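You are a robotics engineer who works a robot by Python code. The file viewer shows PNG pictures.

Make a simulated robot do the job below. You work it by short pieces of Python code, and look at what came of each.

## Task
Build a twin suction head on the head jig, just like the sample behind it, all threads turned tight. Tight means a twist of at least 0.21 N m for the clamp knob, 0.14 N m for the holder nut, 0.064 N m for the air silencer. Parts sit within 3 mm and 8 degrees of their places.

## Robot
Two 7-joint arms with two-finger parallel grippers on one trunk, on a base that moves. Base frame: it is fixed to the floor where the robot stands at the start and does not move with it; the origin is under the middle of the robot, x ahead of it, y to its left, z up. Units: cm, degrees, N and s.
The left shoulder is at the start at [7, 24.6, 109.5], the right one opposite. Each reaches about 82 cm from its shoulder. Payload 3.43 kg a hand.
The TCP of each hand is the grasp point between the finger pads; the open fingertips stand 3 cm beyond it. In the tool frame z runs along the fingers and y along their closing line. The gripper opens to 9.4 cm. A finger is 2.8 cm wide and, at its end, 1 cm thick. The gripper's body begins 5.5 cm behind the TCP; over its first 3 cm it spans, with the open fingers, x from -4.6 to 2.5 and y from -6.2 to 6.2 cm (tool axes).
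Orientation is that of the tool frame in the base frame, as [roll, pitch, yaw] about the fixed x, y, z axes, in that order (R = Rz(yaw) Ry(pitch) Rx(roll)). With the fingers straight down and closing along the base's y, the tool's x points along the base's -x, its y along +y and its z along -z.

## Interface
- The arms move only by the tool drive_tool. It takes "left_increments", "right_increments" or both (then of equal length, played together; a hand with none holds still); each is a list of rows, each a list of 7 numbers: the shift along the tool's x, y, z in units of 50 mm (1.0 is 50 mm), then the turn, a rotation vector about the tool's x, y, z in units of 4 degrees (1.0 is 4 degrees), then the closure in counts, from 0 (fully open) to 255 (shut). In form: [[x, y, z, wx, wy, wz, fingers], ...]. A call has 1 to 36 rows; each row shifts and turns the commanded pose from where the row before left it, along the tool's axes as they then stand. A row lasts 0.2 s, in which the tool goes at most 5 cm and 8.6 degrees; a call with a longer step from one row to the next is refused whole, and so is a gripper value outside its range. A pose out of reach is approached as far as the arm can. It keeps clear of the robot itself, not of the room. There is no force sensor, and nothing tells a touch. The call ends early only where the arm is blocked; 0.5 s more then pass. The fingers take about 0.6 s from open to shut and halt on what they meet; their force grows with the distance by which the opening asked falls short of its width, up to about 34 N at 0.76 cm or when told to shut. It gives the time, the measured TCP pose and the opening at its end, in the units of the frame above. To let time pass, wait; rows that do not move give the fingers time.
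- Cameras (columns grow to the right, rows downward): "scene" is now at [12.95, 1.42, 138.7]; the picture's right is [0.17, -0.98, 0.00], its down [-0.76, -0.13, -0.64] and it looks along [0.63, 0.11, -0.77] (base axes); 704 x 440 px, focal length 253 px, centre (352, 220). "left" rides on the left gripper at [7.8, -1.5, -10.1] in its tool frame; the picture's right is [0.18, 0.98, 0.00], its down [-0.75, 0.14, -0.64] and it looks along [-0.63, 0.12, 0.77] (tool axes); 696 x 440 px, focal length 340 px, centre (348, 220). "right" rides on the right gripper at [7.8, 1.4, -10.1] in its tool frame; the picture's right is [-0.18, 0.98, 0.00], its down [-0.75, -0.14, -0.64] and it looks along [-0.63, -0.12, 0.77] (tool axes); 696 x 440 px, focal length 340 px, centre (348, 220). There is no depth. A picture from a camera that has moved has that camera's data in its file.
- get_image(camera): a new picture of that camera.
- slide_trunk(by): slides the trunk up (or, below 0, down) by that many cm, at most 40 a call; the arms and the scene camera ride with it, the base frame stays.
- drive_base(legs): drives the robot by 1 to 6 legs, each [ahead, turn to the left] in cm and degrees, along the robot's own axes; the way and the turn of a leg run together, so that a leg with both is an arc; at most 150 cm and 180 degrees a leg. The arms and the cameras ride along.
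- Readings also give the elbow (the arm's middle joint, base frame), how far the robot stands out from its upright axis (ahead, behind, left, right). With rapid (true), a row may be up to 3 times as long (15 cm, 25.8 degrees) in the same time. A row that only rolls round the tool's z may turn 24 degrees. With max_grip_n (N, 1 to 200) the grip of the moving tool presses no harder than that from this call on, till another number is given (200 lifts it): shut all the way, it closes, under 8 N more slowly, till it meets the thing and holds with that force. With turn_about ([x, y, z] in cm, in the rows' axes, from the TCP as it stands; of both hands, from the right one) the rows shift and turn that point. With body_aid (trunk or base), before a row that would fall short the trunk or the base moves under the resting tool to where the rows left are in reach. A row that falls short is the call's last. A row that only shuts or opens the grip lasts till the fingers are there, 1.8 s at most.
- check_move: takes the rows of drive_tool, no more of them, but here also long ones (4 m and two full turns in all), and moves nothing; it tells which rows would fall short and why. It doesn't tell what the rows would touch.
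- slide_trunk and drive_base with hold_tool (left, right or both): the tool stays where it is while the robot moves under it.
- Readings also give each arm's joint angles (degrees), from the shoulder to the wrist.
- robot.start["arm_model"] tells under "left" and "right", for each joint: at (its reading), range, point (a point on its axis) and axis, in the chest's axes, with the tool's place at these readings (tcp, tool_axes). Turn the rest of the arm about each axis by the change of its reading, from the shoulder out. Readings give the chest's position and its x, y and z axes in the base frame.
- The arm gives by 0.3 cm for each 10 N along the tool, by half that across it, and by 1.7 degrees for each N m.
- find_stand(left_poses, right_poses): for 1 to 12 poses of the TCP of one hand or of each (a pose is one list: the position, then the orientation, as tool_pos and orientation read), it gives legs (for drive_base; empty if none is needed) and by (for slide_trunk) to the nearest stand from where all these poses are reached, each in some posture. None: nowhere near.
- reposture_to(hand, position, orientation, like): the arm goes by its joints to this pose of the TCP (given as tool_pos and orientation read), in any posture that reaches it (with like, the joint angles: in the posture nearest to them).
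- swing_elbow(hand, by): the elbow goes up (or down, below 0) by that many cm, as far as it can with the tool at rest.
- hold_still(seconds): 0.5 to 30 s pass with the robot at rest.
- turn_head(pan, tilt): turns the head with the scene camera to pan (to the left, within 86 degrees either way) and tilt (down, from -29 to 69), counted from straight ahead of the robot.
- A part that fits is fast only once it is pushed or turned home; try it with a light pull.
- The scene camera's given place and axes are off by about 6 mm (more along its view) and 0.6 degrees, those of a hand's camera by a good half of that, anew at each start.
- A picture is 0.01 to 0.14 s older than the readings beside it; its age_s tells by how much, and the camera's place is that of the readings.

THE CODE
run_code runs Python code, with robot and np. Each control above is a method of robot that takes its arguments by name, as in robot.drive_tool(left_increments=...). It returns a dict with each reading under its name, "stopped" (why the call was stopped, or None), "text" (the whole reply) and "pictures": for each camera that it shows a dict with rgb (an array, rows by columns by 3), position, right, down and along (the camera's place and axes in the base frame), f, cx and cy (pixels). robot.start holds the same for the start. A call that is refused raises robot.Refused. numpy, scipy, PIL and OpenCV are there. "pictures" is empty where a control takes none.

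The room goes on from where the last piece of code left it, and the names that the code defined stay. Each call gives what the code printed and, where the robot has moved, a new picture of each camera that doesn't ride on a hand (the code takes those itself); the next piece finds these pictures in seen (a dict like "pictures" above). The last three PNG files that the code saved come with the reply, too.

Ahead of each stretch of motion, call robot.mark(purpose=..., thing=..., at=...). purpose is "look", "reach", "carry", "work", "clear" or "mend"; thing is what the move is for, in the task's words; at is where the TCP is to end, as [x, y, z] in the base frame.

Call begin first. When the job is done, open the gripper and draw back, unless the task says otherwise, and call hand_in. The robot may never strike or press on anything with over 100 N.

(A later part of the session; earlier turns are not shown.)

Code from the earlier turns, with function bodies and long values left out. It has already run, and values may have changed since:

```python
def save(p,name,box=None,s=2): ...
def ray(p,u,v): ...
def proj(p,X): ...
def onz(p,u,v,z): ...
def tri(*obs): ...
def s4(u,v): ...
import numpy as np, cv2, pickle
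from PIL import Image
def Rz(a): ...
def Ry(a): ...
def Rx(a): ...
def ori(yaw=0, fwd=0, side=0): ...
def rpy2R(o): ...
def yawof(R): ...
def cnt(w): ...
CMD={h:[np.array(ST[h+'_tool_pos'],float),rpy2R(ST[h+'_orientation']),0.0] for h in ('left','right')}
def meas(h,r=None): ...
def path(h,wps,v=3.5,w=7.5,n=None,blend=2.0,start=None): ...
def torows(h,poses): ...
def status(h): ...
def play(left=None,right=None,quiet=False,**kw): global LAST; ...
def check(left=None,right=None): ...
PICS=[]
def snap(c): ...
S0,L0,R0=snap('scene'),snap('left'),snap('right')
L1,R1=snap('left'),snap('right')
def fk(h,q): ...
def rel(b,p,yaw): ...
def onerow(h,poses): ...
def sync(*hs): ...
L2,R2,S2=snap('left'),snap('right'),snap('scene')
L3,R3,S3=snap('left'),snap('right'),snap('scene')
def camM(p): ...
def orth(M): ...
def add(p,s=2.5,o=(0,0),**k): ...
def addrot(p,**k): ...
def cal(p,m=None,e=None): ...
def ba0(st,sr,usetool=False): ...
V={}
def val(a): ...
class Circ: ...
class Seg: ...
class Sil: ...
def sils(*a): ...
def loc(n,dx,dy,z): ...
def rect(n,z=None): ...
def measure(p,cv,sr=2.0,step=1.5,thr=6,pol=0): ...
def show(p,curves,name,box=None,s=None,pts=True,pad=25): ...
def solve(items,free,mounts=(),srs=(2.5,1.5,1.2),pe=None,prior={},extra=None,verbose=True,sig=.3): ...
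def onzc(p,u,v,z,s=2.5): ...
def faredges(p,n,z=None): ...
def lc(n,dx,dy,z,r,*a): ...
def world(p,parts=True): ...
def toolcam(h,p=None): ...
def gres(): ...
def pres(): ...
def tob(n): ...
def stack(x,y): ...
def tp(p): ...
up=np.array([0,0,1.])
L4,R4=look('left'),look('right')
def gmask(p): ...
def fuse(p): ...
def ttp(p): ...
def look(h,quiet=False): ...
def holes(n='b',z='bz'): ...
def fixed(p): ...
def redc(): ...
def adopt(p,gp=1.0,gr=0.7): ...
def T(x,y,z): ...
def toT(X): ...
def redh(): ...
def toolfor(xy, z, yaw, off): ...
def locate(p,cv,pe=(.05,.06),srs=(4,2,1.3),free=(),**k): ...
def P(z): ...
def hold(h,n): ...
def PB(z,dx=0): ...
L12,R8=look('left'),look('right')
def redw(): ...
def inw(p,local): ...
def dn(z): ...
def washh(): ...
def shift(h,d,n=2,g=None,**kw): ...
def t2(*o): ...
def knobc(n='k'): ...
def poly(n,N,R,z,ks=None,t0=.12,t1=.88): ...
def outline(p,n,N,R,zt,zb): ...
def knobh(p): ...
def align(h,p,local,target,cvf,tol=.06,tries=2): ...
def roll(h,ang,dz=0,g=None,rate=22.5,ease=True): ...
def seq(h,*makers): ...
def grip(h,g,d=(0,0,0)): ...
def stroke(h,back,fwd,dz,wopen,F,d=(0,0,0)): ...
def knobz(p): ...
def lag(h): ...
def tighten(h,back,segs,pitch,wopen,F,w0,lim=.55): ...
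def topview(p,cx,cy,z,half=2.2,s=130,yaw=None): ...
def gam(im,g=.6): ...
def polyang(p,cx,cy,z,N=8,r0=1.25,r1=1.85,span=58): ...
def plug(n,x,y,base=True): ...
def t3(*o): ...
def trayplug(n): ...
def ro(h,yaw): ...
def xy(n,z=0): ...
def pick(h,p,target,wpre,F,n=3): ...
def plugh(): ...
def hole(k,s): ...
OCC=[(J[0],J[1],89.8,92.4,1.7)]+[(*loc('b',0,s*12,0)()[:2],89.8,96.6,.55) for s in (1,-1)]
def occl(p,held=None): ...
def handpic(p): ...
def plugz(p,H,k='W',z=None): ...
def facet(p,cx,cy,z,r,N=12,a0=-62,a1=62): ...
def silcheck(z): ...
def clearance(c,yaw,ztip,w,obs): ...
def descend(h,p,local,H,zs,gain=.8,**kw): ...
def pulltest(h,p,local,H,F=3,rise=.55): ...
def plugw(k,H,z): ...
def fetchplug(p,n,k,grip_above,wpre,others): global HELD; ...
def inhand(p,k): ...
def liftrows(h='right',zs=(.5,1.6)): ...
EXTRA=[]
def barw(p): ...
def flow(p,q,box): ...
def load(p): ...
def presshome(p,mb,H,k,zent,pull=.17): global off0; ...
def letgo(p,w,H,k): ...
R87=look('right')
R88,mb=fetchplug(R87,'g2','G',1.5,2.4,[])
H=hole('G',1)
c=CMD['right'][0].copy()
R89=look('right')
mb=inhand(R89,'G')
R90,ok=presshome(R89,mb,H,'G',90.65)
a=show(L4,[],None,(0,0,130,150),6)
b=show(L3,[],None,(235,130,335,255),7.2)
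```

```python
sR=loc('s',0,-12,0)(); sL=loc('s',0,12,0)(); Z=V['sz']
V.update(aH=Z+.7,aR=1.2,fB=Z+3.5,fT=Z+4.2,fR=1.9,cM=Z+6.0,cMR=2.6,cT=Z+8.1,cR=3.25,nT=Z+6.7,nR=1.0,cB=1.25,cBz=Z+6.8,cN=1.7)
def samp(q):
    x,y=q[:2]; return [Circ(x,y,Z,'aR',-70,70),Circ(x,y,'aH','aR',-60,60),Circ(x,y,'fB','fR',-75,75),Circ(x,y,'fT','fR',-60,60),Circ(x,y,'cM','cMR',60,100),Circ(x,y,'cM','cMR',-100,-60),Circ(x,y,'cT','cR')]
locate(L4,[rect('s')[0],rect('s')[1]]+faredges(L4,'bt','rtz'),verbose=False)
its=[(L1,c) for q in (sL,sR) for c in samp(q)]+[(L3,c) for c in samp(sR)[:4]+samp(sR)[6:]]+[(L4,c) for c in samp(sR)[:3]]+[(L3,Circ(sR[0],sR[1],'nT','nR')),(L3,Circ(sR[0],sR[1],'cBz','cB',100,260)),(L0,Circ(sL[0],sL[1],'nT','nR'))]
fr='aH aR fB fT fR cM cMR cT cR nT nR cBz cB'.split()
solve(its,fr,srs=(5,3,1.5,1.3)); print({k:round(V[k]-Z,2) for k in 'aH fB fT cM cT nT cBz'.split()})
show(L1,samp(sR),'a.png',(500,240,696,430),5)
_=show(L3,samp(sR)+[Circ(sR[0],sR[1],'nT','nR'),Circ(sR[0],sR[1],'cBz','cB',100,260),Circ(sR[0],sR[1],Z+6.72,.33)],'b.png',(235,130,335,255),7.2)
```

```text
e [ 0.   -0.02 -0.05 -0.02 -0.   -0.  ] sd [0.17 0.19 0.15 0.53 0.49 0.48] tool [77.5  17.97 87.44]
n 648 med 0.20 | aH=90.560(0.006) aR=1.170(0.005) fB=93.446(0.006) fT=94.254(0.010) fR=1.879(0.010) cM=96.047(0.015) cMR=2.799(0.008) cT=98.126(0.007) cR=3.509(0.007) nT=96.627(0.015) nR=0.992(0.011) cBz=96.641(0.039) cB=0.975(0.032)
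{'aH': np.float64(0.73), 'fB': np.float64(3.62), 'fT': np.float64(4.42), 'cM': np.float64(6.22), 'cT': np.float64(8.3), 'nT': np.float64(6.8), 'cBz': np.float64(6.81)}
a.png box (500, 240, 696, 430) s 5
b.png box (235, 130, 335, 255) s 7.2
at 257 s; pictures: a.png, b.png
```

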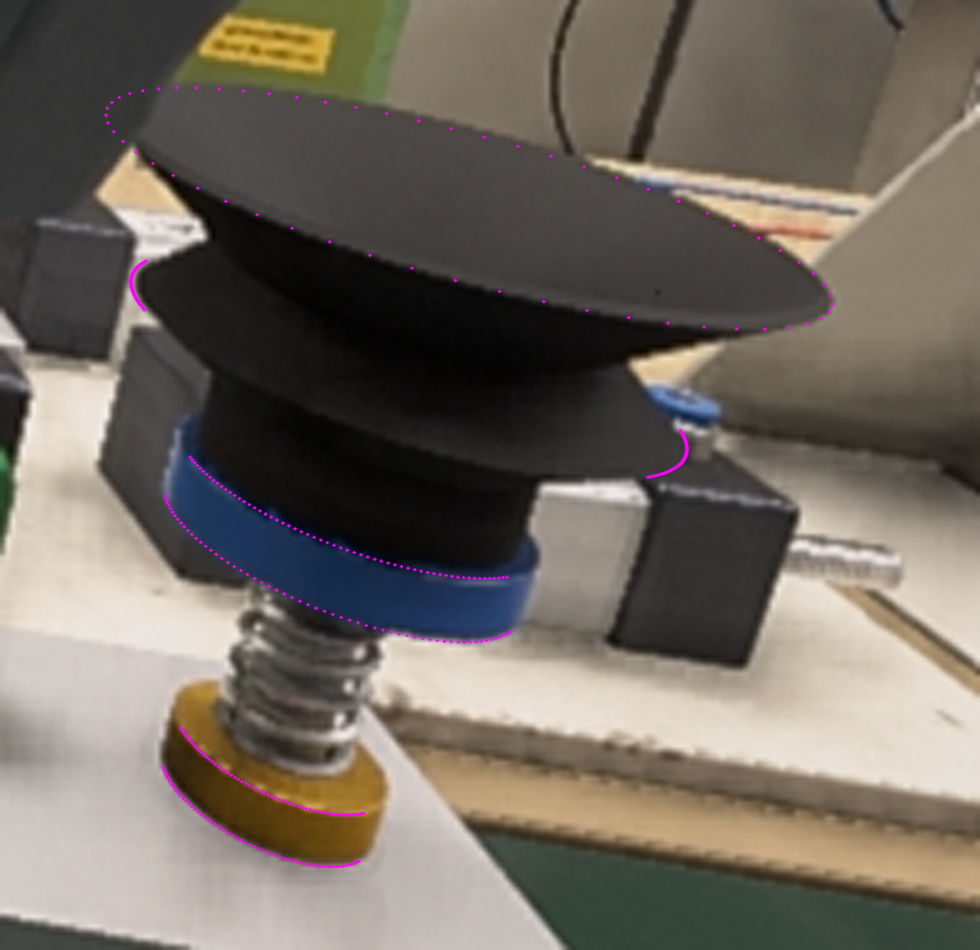

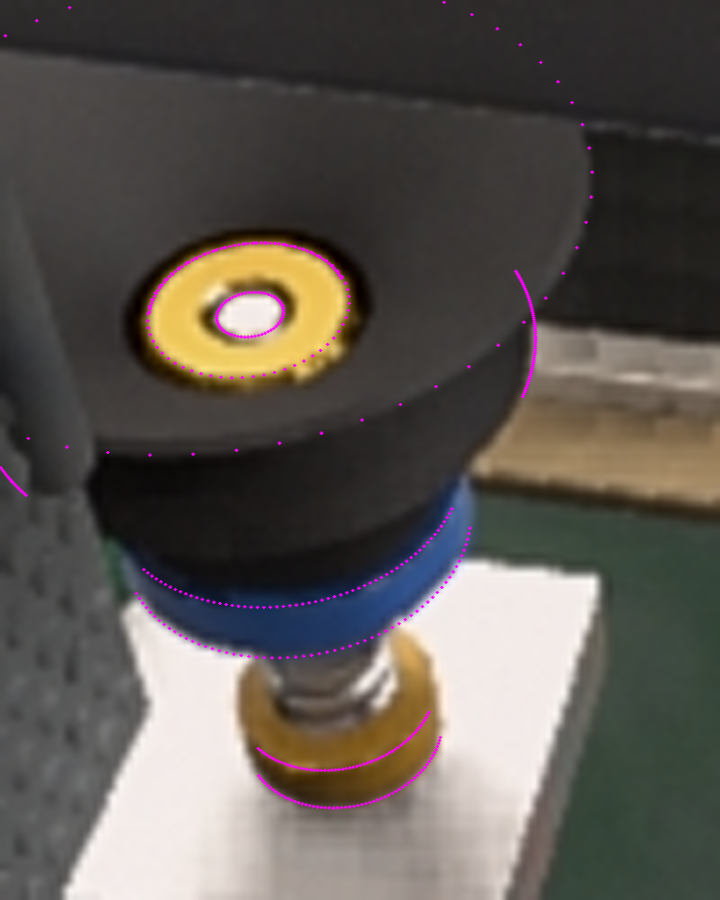

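```python
import inspect
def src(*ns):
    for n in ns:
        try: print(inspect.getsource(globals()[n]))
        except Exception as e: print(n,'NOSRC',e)
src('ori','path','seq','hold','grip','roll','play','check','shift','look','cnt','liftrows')
```

```text
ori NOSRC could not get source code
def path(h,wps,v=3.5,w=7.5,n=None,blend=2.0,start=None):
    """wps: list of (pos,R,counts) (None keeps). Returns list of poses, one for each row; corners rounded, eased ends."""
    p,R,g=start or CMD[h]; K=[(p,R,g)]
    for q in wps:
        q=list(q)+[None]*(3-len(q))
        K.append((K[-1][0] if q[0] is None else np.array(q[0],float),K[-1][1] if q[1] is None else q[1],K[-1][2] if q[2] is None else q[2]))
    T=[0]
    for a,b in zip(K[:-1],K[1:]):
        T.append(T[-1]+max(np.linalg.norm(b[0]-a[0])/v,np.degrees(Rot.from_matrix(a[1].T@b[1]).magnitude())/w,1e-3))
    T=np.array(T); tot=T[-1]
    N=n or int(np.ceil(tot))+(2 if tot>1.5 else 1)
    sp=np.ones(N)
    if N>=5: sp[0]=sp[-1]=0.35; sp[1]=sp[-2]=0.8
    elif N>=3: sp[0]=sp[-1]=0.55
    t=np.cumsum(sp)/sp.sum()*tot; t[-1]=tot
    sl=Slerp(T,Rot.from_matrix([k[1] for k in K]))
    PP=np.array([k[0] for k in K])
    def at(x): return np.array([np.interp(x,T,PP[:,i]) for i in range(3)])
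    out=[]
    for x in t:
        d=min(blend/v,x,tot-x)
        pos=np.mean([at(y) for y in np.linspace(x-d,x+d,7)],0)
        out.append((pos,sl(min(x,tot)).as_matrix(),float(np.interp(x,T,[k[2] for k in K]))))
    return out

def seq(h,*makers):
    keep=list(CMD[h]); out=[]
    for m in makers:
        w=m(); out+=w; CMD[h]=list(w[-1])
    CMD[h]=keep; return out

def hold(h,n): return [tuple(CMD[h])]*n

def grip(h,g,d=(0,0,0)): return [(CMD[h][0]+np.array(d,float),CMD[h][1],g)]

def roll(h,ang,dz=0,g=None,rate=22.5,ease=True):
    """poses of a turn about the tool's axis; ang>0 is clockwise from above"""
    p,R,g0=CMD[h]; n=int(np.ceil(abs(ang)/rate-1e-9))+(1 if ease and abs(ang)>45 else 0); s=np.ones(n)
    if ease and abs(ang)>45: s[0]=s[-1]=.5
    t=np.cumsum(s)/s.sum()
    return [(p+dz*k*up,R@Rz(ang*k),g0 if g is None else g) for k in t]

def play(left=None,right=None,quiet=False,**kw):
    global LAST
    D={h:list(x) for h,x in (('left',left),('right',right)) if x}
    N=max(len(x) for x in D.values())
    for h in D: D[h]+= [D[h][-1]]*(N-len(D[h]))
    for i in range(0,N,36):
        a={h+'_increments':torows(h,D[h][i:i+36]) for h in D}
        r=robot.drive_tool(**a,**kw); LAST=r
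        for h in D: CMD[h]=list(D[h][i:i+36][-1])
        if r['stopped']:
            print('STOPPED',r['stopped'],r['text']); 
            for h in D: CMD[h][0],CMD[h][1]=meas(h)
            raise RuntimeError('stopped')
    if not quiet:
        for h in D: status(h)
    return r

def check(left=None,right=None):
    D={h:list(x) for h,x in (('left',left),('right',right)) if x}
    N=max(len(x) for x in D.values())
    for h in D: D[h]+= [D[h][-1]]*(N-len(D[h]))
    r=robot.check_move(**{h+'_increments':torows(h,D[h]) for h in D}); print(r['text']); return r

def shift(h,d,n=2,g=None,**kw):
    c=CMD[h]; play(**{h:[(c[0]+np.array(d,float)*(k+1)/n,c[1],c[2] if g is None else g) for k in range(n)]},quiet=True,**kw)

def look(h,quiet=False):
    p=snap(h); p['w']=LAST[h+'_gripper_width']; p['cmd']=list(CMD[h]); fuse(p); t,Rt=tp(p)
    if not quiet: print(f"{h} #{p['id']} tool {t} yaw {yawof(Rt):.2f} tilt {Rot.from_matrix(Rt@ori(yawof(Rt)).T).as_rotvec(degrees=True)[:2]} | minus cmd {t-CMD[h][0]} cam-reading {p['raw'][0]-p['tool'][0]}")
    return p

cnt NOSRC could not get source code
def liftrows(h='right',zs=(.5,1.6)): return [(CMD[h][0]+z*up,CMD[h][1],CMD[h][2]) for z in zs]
at 257 s; pictures: none, as the robot has not moved
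```

```python
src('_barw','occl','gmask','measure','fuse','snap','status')
L13=look('left'); save(L13,'a.png',s=2.5)
S=robot.get_image(camera='scene')['pictures']['scene']; save(S,'b.png',s=2.5)
save(L0,'c.png',s=2.5)
```

```text
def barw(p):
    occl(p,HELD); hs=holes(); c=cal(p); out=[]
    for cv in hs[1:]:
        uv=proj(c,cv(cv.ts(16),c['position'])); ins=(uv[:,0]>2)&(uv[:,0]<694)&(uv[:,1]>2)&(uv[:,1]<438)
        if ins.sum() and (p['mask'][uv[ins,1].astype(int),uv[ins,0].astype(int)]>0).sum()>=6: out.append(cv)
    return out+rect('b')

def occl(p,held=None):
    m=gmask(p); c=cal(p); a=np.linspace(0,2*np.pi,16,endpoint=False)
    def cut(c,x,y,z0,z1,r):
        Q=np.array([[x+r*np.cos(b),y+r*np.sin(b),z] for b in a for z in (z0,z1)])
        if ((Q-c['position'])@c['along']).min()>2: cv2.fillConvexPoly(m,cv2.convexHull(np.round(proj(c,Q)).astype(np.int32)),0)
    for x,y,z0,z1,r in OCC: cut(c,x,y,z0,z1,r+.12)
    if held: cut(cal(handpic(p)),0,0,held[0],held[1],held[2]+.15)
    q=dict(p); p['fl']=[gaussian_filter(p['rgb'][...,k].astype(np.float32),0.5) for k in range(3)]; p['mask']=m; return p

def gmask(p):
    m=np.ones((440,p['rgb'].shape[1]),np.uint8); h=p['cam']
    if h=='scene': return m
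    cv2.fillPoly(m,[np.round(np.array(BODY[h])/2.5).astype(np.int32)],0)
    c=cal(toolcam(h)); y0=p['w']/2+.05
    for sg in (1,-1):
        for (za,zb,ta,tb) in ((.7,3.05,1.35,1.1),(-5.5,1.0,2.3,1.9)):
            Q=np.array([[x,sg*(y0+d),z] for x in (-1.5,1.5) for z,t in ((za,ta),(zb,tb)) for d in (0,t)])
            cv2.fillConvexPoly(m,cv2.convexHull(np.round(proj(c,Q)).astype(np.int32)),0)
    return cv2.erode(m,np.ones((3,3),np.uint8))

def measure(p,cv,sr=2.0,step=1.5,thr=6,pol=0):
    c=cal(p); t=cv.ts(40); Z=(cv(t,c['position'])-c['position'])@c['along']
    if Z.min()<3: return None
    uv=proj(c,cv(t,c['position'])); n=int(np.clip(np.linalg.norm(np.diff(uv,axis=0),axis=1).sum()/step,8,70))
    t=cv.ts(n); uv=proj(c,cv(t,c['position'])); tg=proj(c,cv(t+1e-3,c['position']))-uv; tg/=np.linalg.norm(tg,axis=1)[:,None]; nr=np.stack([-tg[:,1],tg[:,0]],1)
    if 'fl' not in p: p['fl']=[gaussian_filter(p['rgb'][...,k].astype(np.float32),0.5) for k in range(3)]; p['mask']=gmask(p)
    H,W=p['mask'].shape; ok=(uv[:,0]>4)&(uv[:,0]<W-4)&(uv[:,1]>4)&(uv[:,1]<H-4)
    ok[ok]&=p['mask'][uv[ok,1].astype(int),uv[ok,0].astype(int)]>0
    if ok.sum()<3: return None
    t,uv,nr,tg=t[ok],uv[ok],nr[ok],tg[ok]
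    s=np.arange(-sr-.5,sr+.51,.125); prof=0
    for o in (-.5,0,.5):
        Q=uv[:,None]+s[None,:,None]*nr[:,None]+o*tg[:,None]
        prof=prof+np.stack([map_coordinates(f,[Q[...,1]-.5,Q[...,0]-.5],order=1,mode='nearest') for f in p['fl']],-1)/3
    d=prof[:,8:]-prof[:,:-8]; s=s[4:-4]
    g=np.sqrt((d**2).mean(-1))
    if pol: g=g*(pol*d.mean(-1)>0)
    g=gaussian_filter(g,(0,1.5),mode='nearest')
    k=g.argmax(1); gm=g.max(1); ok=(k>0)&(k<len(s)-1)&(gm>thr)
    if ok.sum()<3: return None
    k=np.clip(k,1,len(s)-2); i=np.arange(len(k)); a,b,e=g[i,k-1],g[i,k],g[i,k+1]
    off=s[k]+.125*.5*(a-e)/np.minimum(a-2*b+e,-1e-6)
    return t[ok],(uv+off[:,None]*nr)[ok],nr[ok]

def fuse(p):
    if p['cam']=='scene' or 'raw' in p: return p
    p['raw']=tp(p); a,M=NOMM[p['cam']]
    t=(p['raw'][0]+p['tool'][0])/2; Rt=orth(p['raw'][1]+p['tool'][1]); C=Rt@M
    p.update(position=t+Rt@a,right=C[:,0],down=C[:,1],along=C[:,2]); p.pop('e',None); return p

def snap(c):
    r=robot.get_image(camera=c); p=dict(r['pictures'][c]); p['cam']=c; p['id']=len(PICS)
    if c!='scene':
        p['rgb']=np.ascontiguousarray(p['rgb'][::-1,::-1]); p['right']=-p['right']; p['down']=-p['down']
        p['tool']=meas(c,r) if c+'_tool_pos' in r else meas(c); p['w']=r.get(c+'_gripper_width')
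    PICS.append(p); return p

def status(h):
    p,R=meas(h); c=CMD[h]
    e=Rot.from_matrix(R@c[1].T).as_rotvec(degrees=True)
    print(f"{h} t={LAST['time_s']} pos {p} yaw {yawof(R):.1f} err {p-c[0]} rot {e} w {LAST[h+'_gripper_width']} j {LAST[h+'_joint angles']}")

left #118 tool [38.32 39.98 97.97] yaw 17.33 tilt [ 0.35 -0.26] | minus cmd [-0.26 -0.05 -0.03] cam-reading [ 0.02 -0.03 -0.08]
at 257 s; pictures: a.png, b.png, c.png
```

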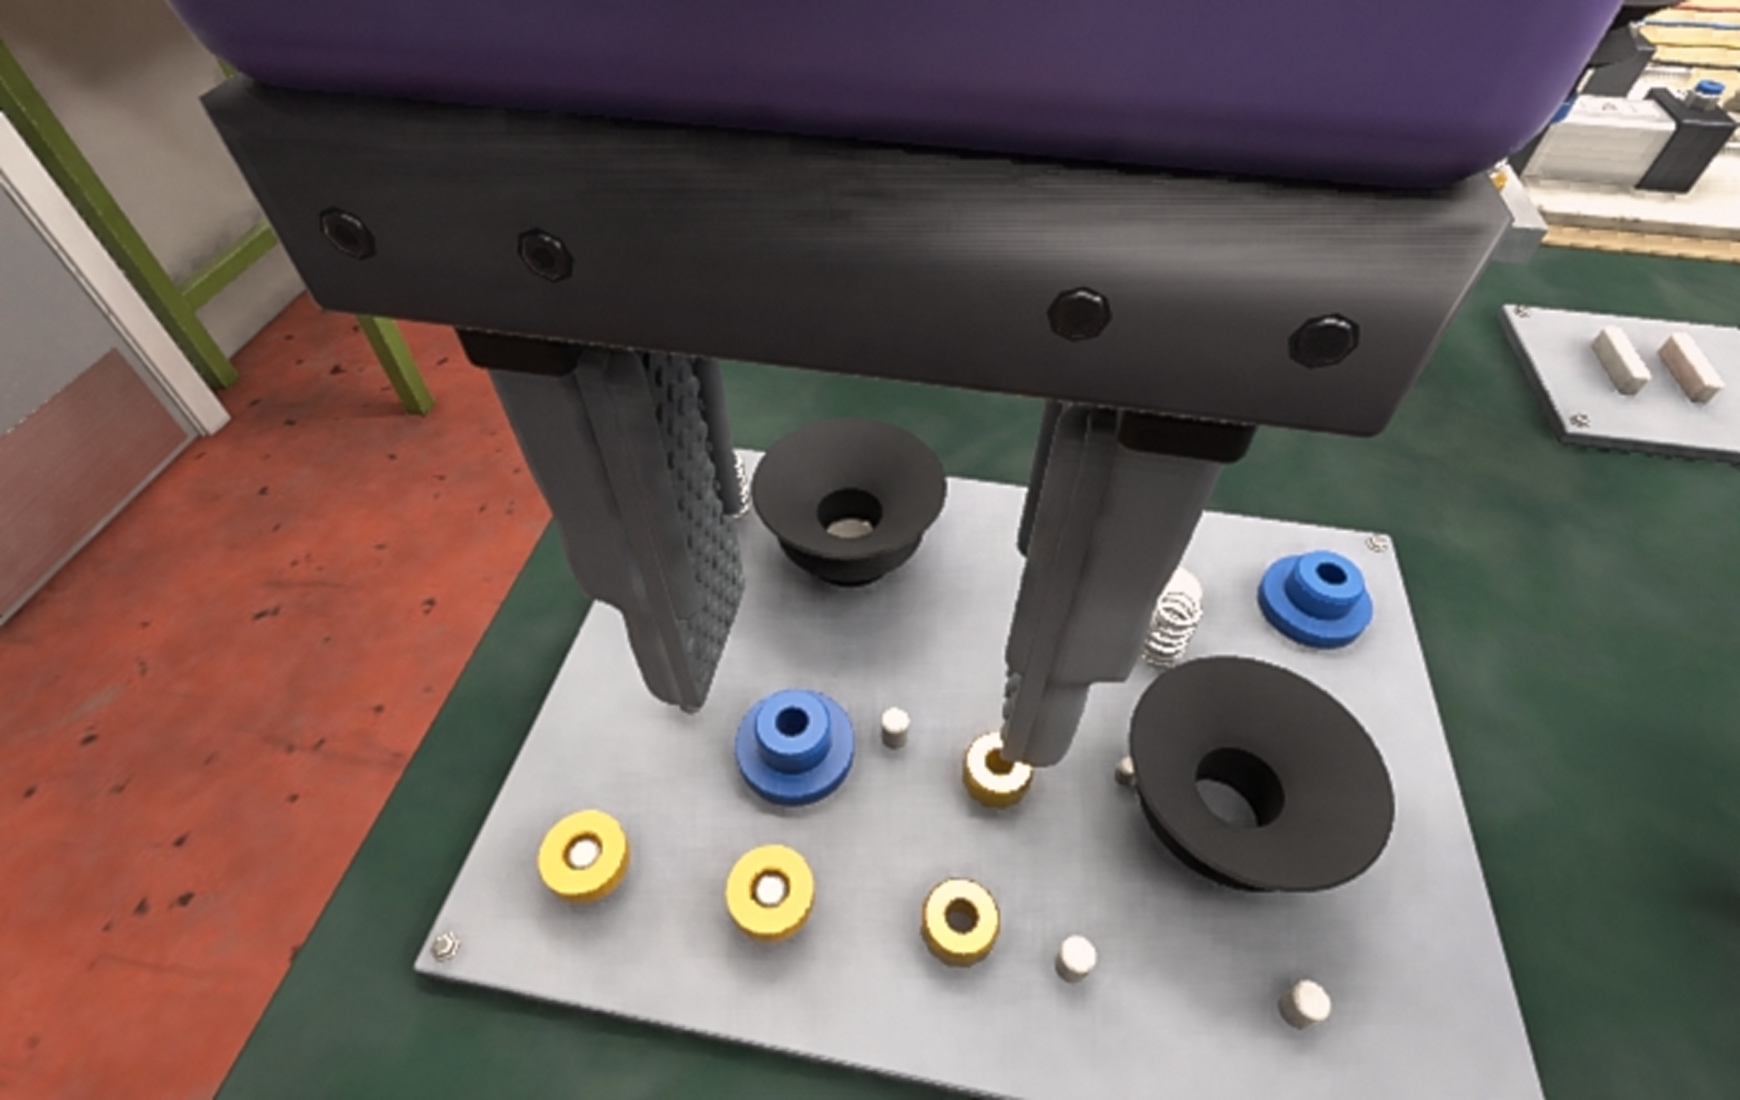

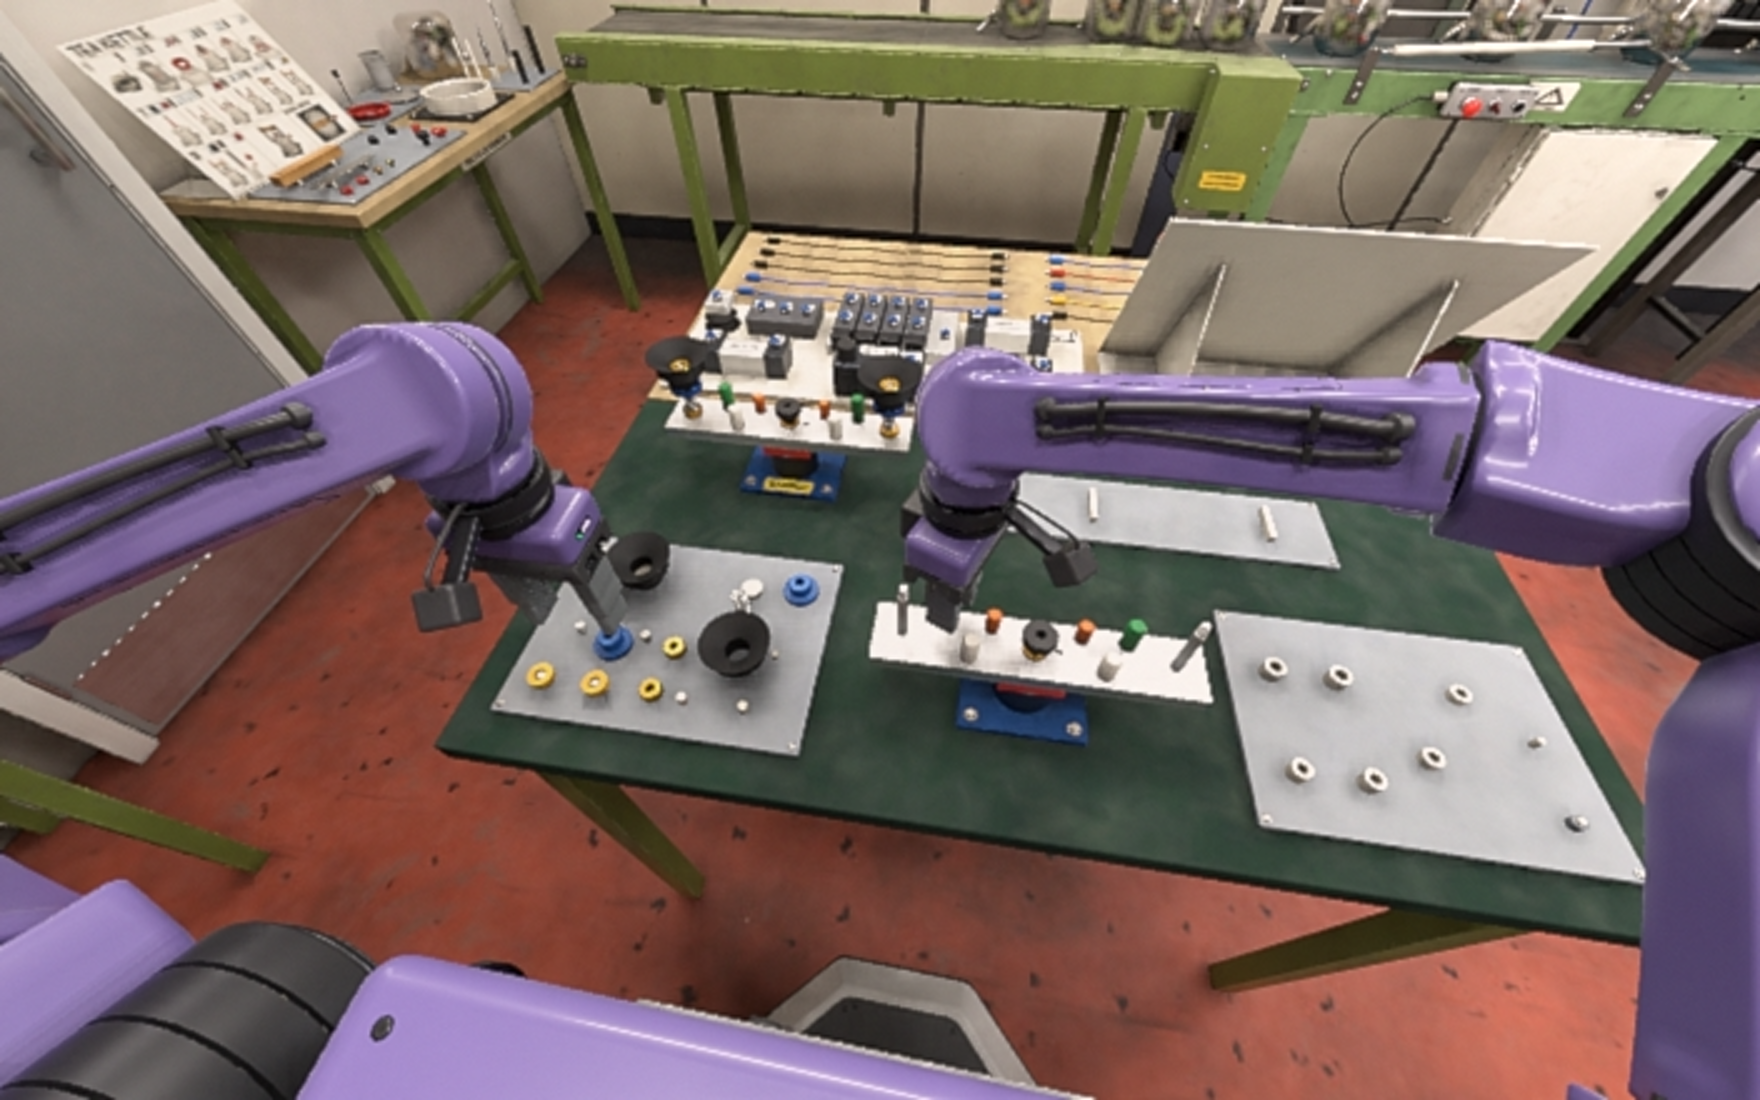

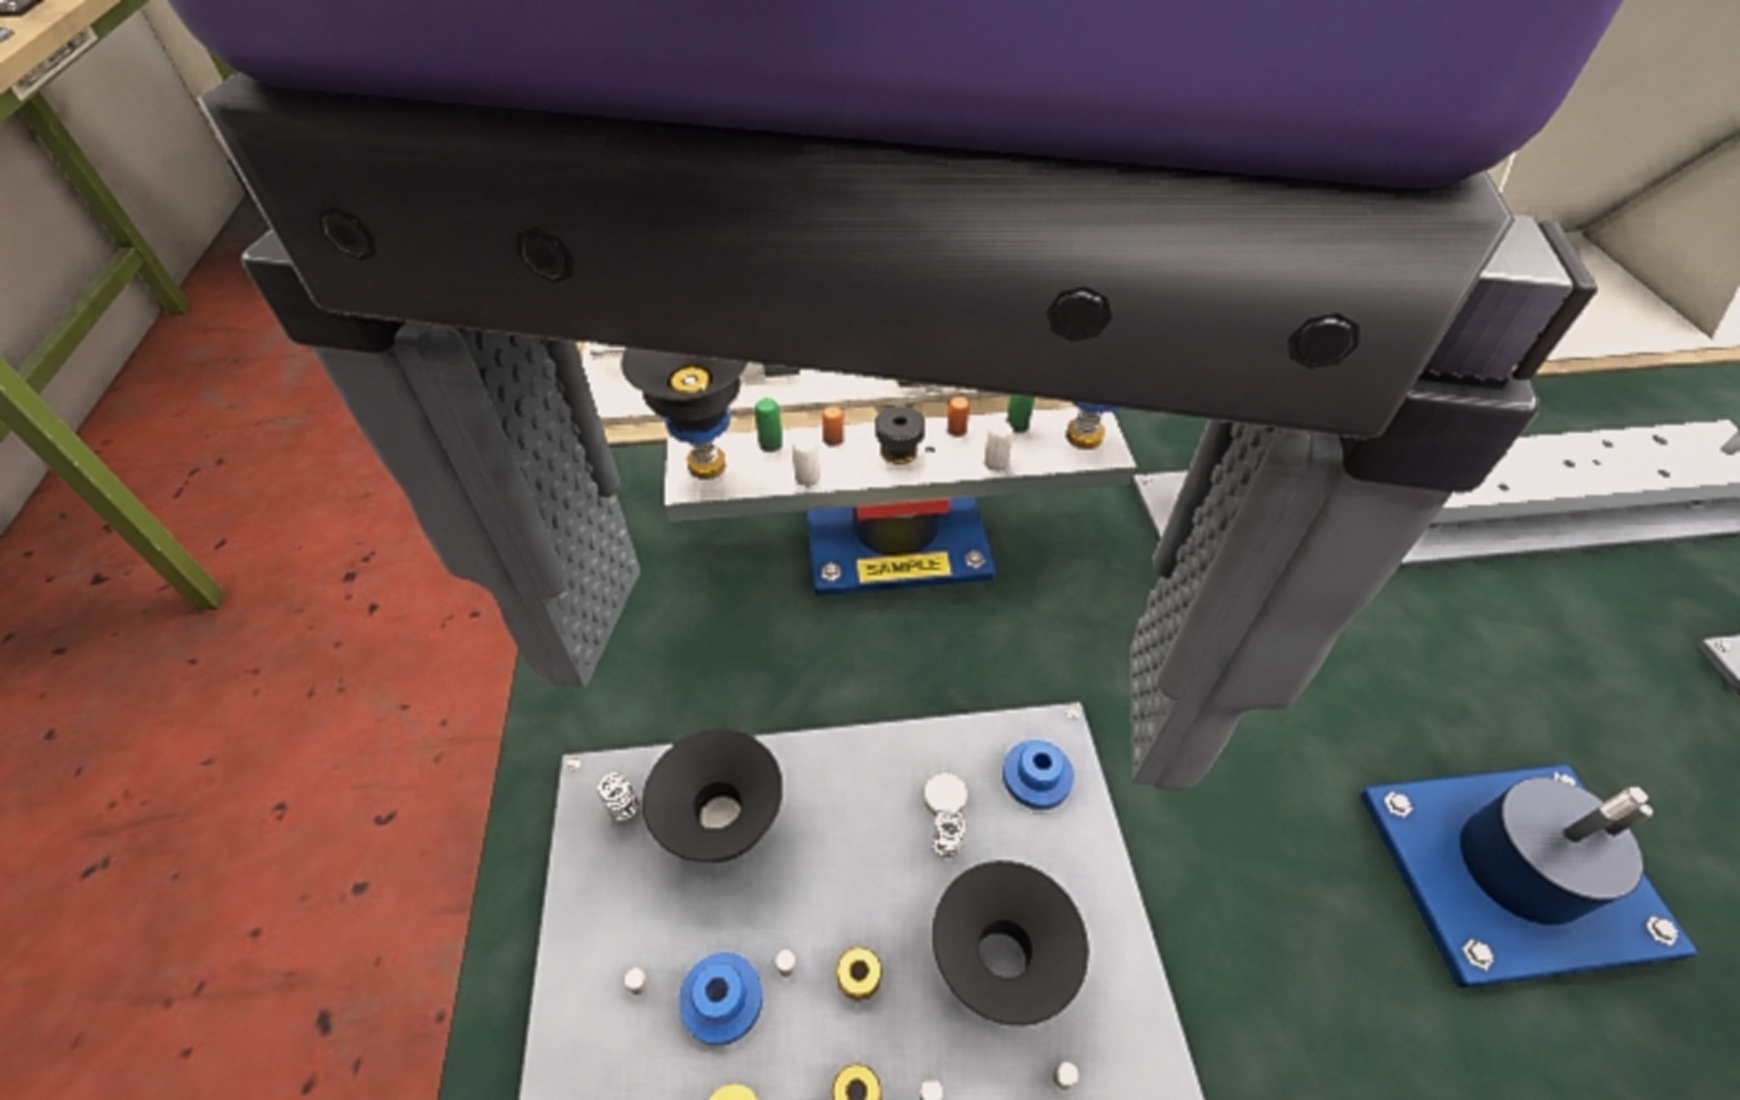

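```python
locate(L13,faredges(L13,'lt','rtz'))
print([ (p['id'],p['cam'],np.round(toT(ttp(p)[0]),1), round(yawof(ttp(p)[1])), 'e' in p) for p in PICS if p['cam']=='left'])
print(L0.get('e'),L2.get('e'))
for n,o in dict(nutA=[(L13,997,764),(L0,859,971)],holdA=[(L13,792,720),(L0,717,989)],holdB=[(L13,1331,573),(L0,1042,762)],cupA=[(L13,1261,773),(L0,1009,942)],cupB=[(L13,850,488),(L0,713,795)],peg=[(L13,895,721),(L0,786,959)],sprA=[(L13,1180,607),(L0,950,826)]).items():
    print(n,end=' '); t2(*o)
save(L2,'a.png',s=2.5)
save(L13,'b.png',box=(200,260,440,410),s=7)
save(L13,'c.png',box=(420,200,580,370),s=6)
```

```text
n 122 med 0.11 | 
e [ 0.02 -0.04  0.06 -0.04 -0.02  0.  ] sd [0.34 0.3  0.17 0.46 0.45 0.48] tool [38.34 39.94 98.03]
[(1, 'left', array([ -3.5,  34.6, 116.7]), 0, True), (3, 'left', array([ 19.6,  30.9, 101. ]), 15, True), (6, 'left', array([ -4.6,  -1. , 103. ]), 0, True), (9, 'left', array([ 18.1,  10. , 102.9]), 16, True), (12, 'left', array([ 18.1,  10. , 102.8]), 16, False), (14, 'left', array([25.1,  5.4, 87.4]), 16, True), (16, 'left', array([25.2,  5.2, 87.2]), 16, False), (18, 'left', array([25.3,  5.4, 91.1]), 16, False), (20, 'left', array([15.3,  5.3, 91.1]), 16, False), (22, 'left', array([-0. ,  0. , 95.4]), -73, True), (23, 'left', array([ 0. , -0. , 94.1]), -72, False), (24, 'left', array([-0. , -0. , 92.1]), -73, True), (25, 'left', array([ 0. , -0.1, 90.2]), -72, True), (26, 'left', array([-5.7, 38.1, 98. ]), 17, True), (118, 'left', array([-5.8, 38. , 98. ]), 17, True)]
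[-0.    0.02  0.01  0.01  0.02 -0.03] [-0.02  0.   -0.02 -0.01  0.01 -0.05]
nutA [43.67 38.08 83.47] [-1.23 34.66 83.47] [array([0.2, 0.1]), array([-0.1, -0. ])]
holdA [41.44 44.18 84.65] [-1.53 41.15 84.65] [array([ 0.1, -0. ]), array([-0.1,  0. ])]
holdB [55.3  30.37 84.85] [ 7.57 23.83 84.85] [array([-0.2, -0.1]), array([0.1, 0. ])]
cupA [45.39 31.4  86.38] [-1.58 27.78 86.38] [array([-1.6, -1.1]), array([1. , 0.5])]
cupB [49.57 46.62 86.49] [ 6.95 41.06 86.49] [array([-0.4, -0. ]), array([ 0.3, -0.1])]
peg [43.54 41.6  83.43] [-0.3  38.07 83.43] [array([0.3, 0. ]), array([-0.2,  0. ])]
sprA [50.49 34.76 85.79] [ 4.29 29.46 85.79] [array([-0.4, -0.2]), array([0.3, 0.1])]
at 257 s; pictures: a.png, b.png, c.png
```

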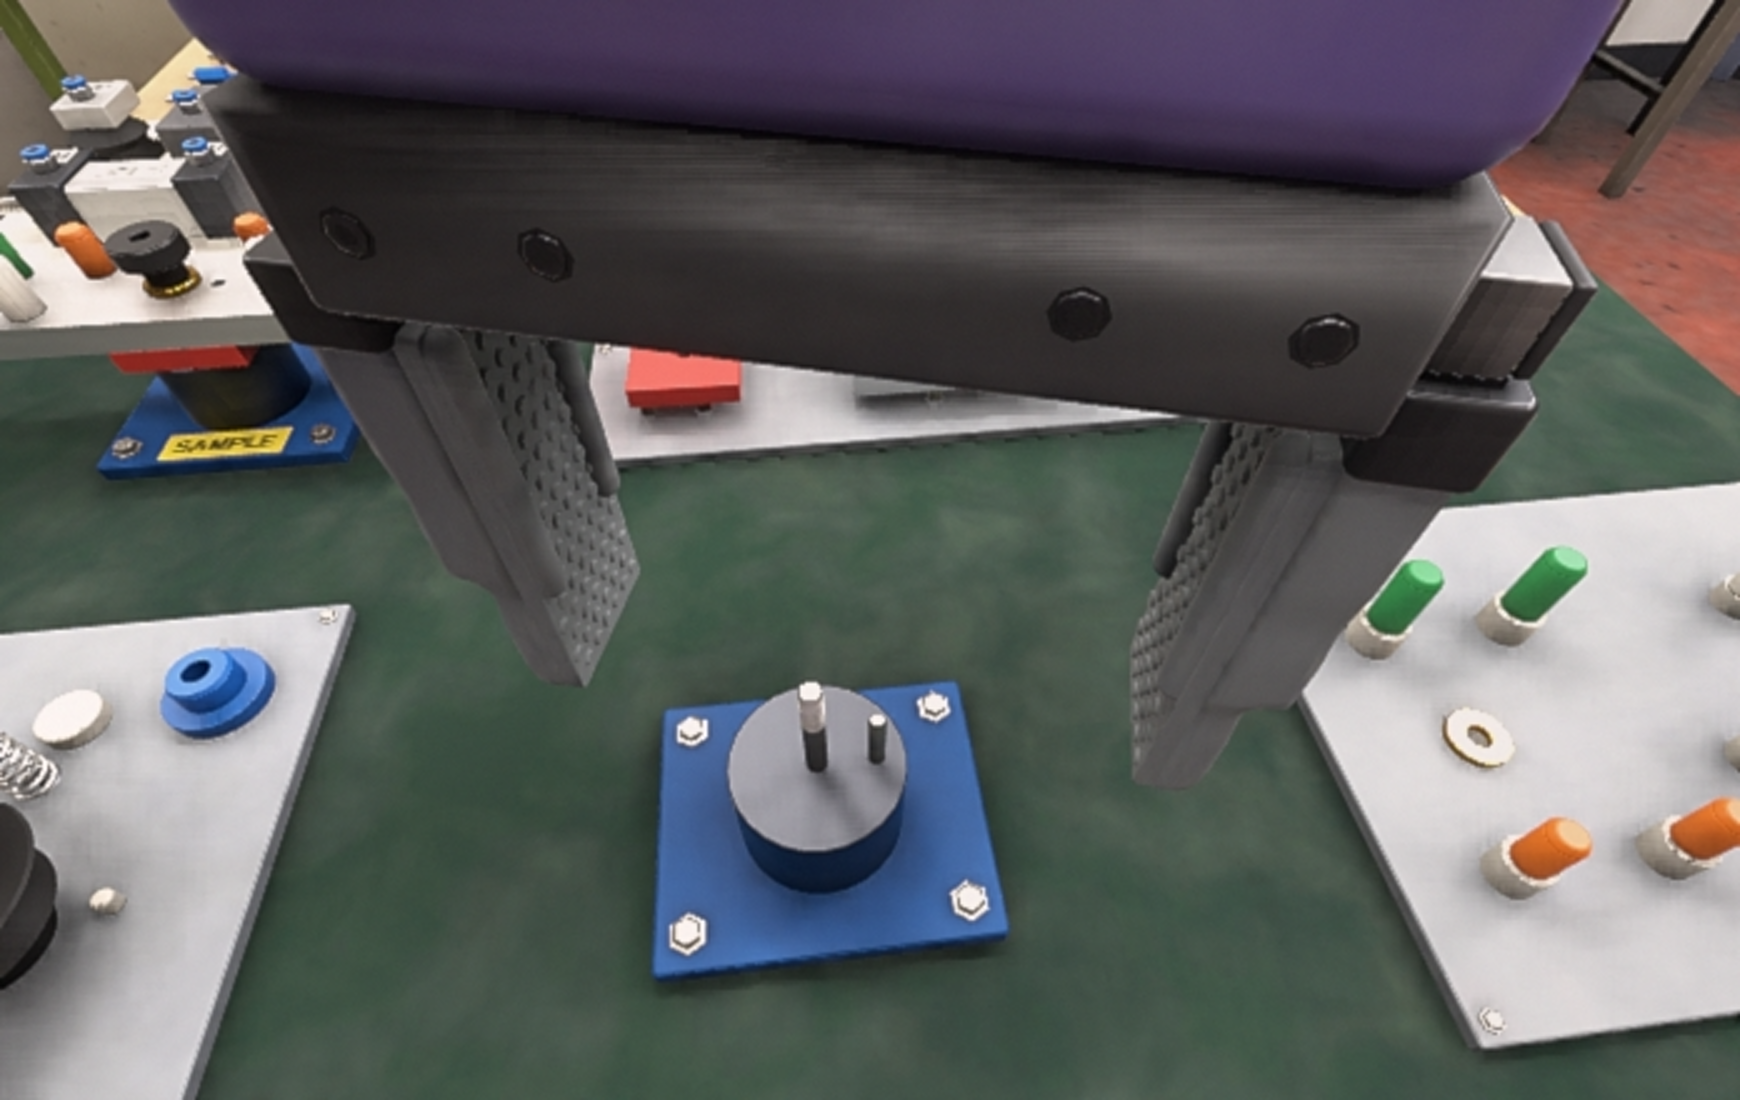

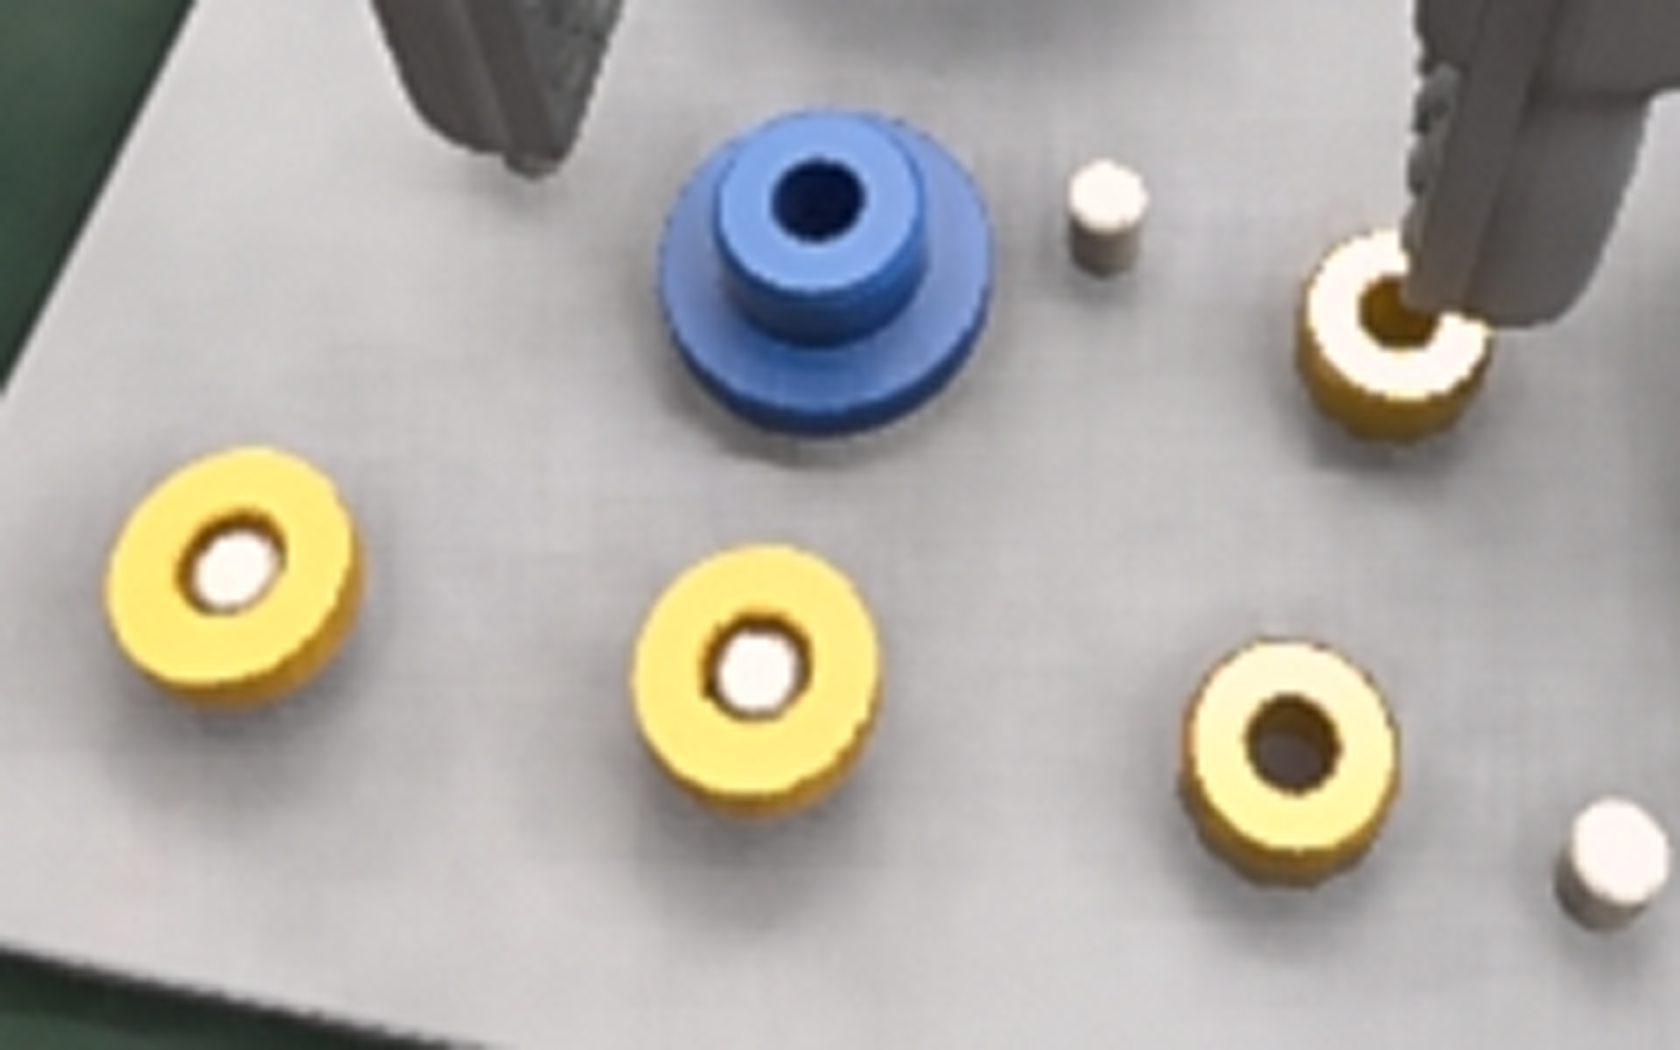

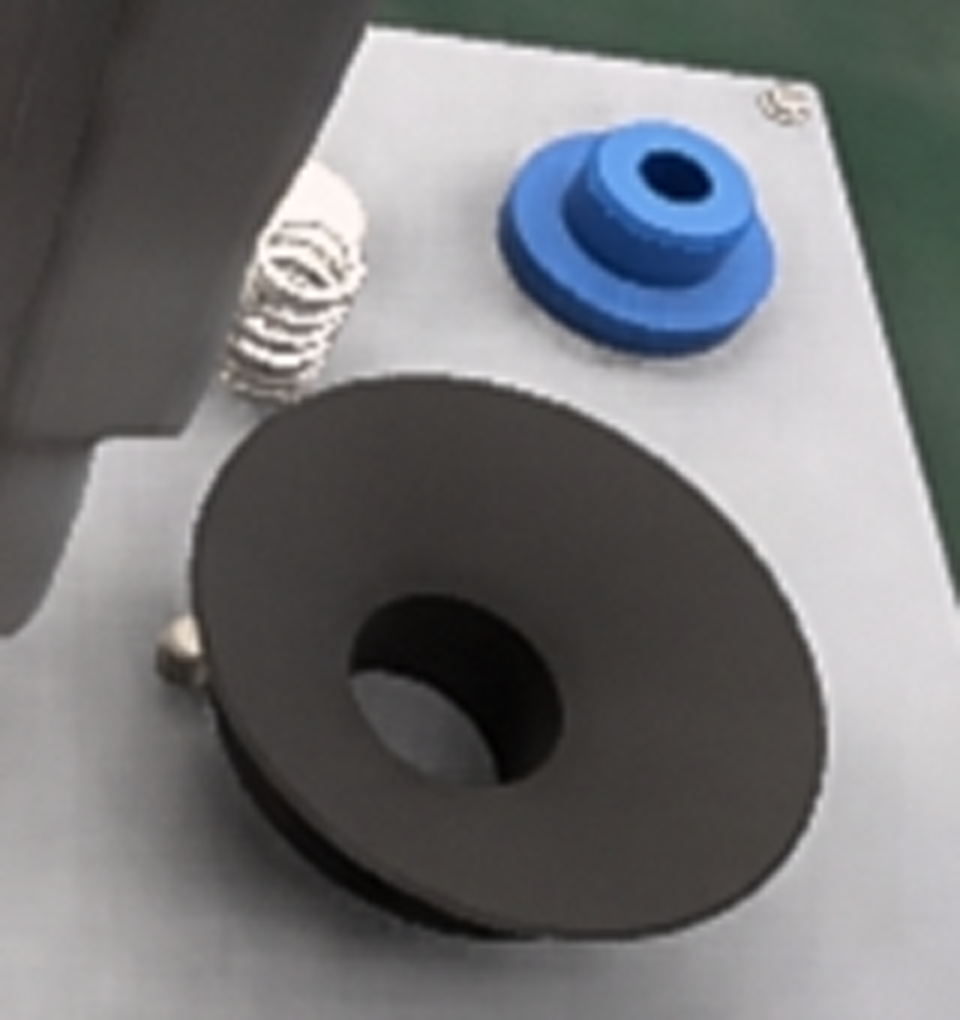

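```python
S3=snap('scene')
locate(S3,faredges(S3,'lt','rtz')+faredges(S3,'rt','rtz')+rect('b'),pe=(.3,.3),srs=(3,1.5))
def init(n,p,u,v,z): X=onzc(p,u,v,z); V[n+'x'],V[n+'y']=X[:2]; return X
init('r1',L13,583,853,84.3); init('r2',L13,770,889,84.3); init('n1',L13,961,916,83.9); init('n2',L13,997,764,83.9)
init('h1',L13,792,720,84.8); init('h2',L13,1331,573,84.8); init('c1',L13,1261,773,86.7); init('c2',L13,850,488,86.7)
V.update(rT=84.3,rB=83.6,rR=1.2,rI=.52,nTz=83.9,nBz=82.8,nRR=1.05,nI=.45,hT=84.8,hF=83.6,hR=1.15,hFR=1.88,hI=.5,c1T=86.7,c2T=86.7,cRR=3.5)
ringc=lambda n:[Circ(n+'x',n+'y','rT','rR'),Circ(n+'x',n+'y','rT','rI'),Circ(n+'x',n+'y','rB','rR',-50,50)]
nutc=lambda n:[Circ(n+'x',n+'y','nTz','nRR'),Circ(n+'x',n+'y','nTz','nI'),Circ(n+'x',n+'y',82.8,'nRR',-50,50)]
holdc=lambda n:[Circ(n+'x',n+'y','hT','hR'),Circ(n+'x',n+'y','hT','hI'),Circ(n+'x',n+'y','hF','hR',-50,50),Circ(n+'x',n+'y','hF','hFR',-125,125),Circ(n+'x',n+'y',82.8,'hFR',-55,55)]
it=[(p,c) for p in (L13,L0,S3) for n in ('r1','r2') for c in ringc(n)]
solve(it,['r1x','r1y','r2x','r2y','rT','rB','rR','rI'],srs=(2.5,1.5,1.2))
it=[(p,c) for p in (L13,L0) for n in ('n1','n2') for c in nutc(n)]
solve(it,['n1x','n1y','n2x','n2y','nTz','nRR','nI'],srs=(2.5,1.5,1.2))
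it=[(p,c) for p in (L13,L0) for n in ('h1','h2') for c in holdc(n)]+[(L2,c) for c in holdc('h2')]
solve(it,['h1x','h1y','h2x','h2y','hT','hF','hR','hFR','hI'],srs=(2.5,1.5,1.2))
it=[(p,Circ(n+'x',n+'y',n+'T','cRR')) for p in (L13,L0) for n in ('c1','c2')]
solve(it,['c1x','c1y','c2x','c2y','c1T','c2T','cRR'],srs=(4,2.5,1.5,1.2))
for n in 'r1 r2 n1 n2 h1 h2 c1 c2'.split(): print(n,toT(xy(n,0))[:2])
show(L13,ringc('r1')+ringc('r2')+nutc('n1')+nutc('n2')+holdc('h1'),'a.png');
show(L13,holdc('h2')+[Circ(n+'x',n+'y',n+'T','cRR') for n in ('c1','c2')],'b.png');
save(L0,'c.png',box=(220,280,450,420),s=7)
```

```text
n 366 med 0.13 | 
Traceback (most recent call last):
  File "code101", line 2, in <module>
    locate(S3,faredges(S3,'lt','rtz')+faredges(S3,'rt','rtz')+rect('b'),pe=(.3,.3),srs=(3,1.5))
    ~~~~~~^^^^^^^^^^^^^^^^^^^^^^^^^^^^^^^^^^^^^^^^^^^^^^^^^^^^^^^^^^^^^^^^^^^^^^^^^^^^^^^^^^^^^
  File "code21", line 8, in locate
    o=solve([(p,)+(c if isinstance(c,tuple) else (c,)) for c in cv],list(free),pe=pe,srs=srs,**k); print('e',p['e'],'sd',o['sd'][-6:]*10,'tool',ttp(p)[0]); return o
                                                                                                                                                ~~~^^^
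  File "code18", line 22, in ttp
    t,Rt=tp(p); e=p.get('e',np.zeros(6)); Q=Rot.from_rotvec(e[3:],degrees=True).as_matrix(); c=cal(p,e=np.zeros(6))['position']
         ~~^^^
  File "code17", line 3, in tp
    a,M=NOMM[p['cam']]; Rt=orth(camM(p))@M.T; return np.array(p['position'])-Rt@a,Rt
        ~~~~^^^^^^^^^^
KeyError: 'scene'
at 257 s; pictures: none, as the robot has not moved
```

```python
print(S3['e'])
def init(n,p,u,v,z): X=onzc(p,u,v,z); V[n+'x'],V[n+'y']=X[:2]; return X
init('r1',L13,583,853,84.3); init('r2',L13,770,889,84.3); init('n1',L13,961,916,83.9); init('n2',L13,997,764,83.9)
init('h1',L13,792,720,84.8); init('h2',L13,1331,573,84.8); init('c1',L13,1261,773,86.7); init('c2',L13,850,488,86.7)
V.update(rT=84.3,rB=83.6,rR=1.2,rI=.52,nTz=83.9,nBz=82.8,nRR=1.05,nI=.45,hT=84.8,hF=83.6,hR=1.15,hFR=1.88,hI=.5,c1T=86.7,c2T=86.7,cRR=3.5)
ringc=lambda n:[Circ(n+'x',n+'y','rT','rR'),Circ(n+'x',n+'y','rT','rI'),Circ(n+'x',n+'y','rB','rR',-50,50)]
nutc=lambda n:[Circ(n+'x',n+'y','nTz','nRR'),Circ(n+'x',n+'y','nTz','nI'),Circ(n+'x',n+'y',82.8,'nRR',-50,50)]
holdc=lambda n:[Circ(n+'x',n+'y','hT','hR'),Circ(n+'x',n+'y','hT','hI'),Circ(n+'x',n+'y','hF','hR',-50,50),Circ(n+'x',n+'y','hF','hFR',-125,125),Circ(n+'x',n+'y',82.8,'hFR',-55,55)]
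it=[(p,c) for p in (L13,L0,S3) for n in ('r1','r2') for c in ringc(n)]
solve(it,['r1x','r1y','r2x','r2y','rT','rB','rR','rI'],srs=(2.5,1.5,1.2))
it=[(p,c) for p in (L13,L0) for n in ('n1','n2') for c in nutc(n)]
solve(it,['n1x','n1y','n2x','n2y','nTz','nRR','nI'],srs=(2.5,1.5,1.2))
it=[(p,c) for p in (L13,L0) for n in ('h1','h2') for c in holdc(n)]+[(L2,c) for c in holdc('h2')]
solve(it,['h1x','h1y','h2x','h2y','hT','hF','hR','hFR','hI'],srs=(2.5,1.5,1.2))
it=[(p,Circ(n+'x',n+'y',n+'T','cRR')) for p in (L13,L0) for n in ('c1','c2')]
solve(it,['c1x','c1y','c2x','c2y','c1T','c2T','cRR'],srs=(4,2.5,1.5,1.2))
for n in 'r1 r2 n1 n2 h1 h2 c1 c2'.split(): print(n,toT(xy(n,0))[:2])
show(L13,ringc('r1')+ringc('r2')+nutc('n1')+nutc('n2')+holdc('h1'),'a.png');
show(L13,holdc('h2')+[Circ(n+'x',n+'y',n+'T','cRR') for n in ('c1','c2')],'b.png');
save(L0,'c.png',box=(220,280,450,420),s=7)
```

```text
[-0.   -0.   -0.03  0.    0.   -0.01]
n 277 med 0.19 | r1x=35.251(0.014) r1y=47.496(0.031) r2x=36.912(0.014) r2y=42.186(0.018) rT=84.050(0.061) rB=83.387(0.075) rR=1.211(0.006) rI=0.357(0.009)
n 248 med 0.27 | n1x=38.756(0.009) n1y=37.170(0.008) n2x=43.516(0.012) n2y=37.996(0.009) nTz=84.008(0.030) nRR=0.993(0.006) nI=0.464(0.006)
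n 706 med 0.21 | h1x=41.336(0.008) h1y=44.112(0.007) h2x=55.360(0.008) h2y=30.333(0.007) hT=84.783(0.011) hF=83.487(0.013) hR=1.100(0.006) hFR=1.871(0.006) hI=0.498(0.006)
n 240 med 0.17 | c1x=45.482(0.036) c1y=31.477(0.017) c2x=49.637(0.047) c2y=46.654(0.031) c1T=86.597(0.061) c2T=86.622(0.071) cRR=3.498(0.009)
r1 [-6.46 46.16]
r2 [-6.46 40.6 ]
n1 [-6.19 35.26]
n2 [-1.4  34.63]
h1 [-1.66 41.12]
h2 [ 7.62 23.78]
c1 [-1.47 27.82]
c2 [ 7.02 41.07]
a.png box (190, 251, 437, 411) s 6.073
b.png box (275, 142, 582, 381) s 4.184
at 257 s; pictures: a.png, b.png, c.png
```

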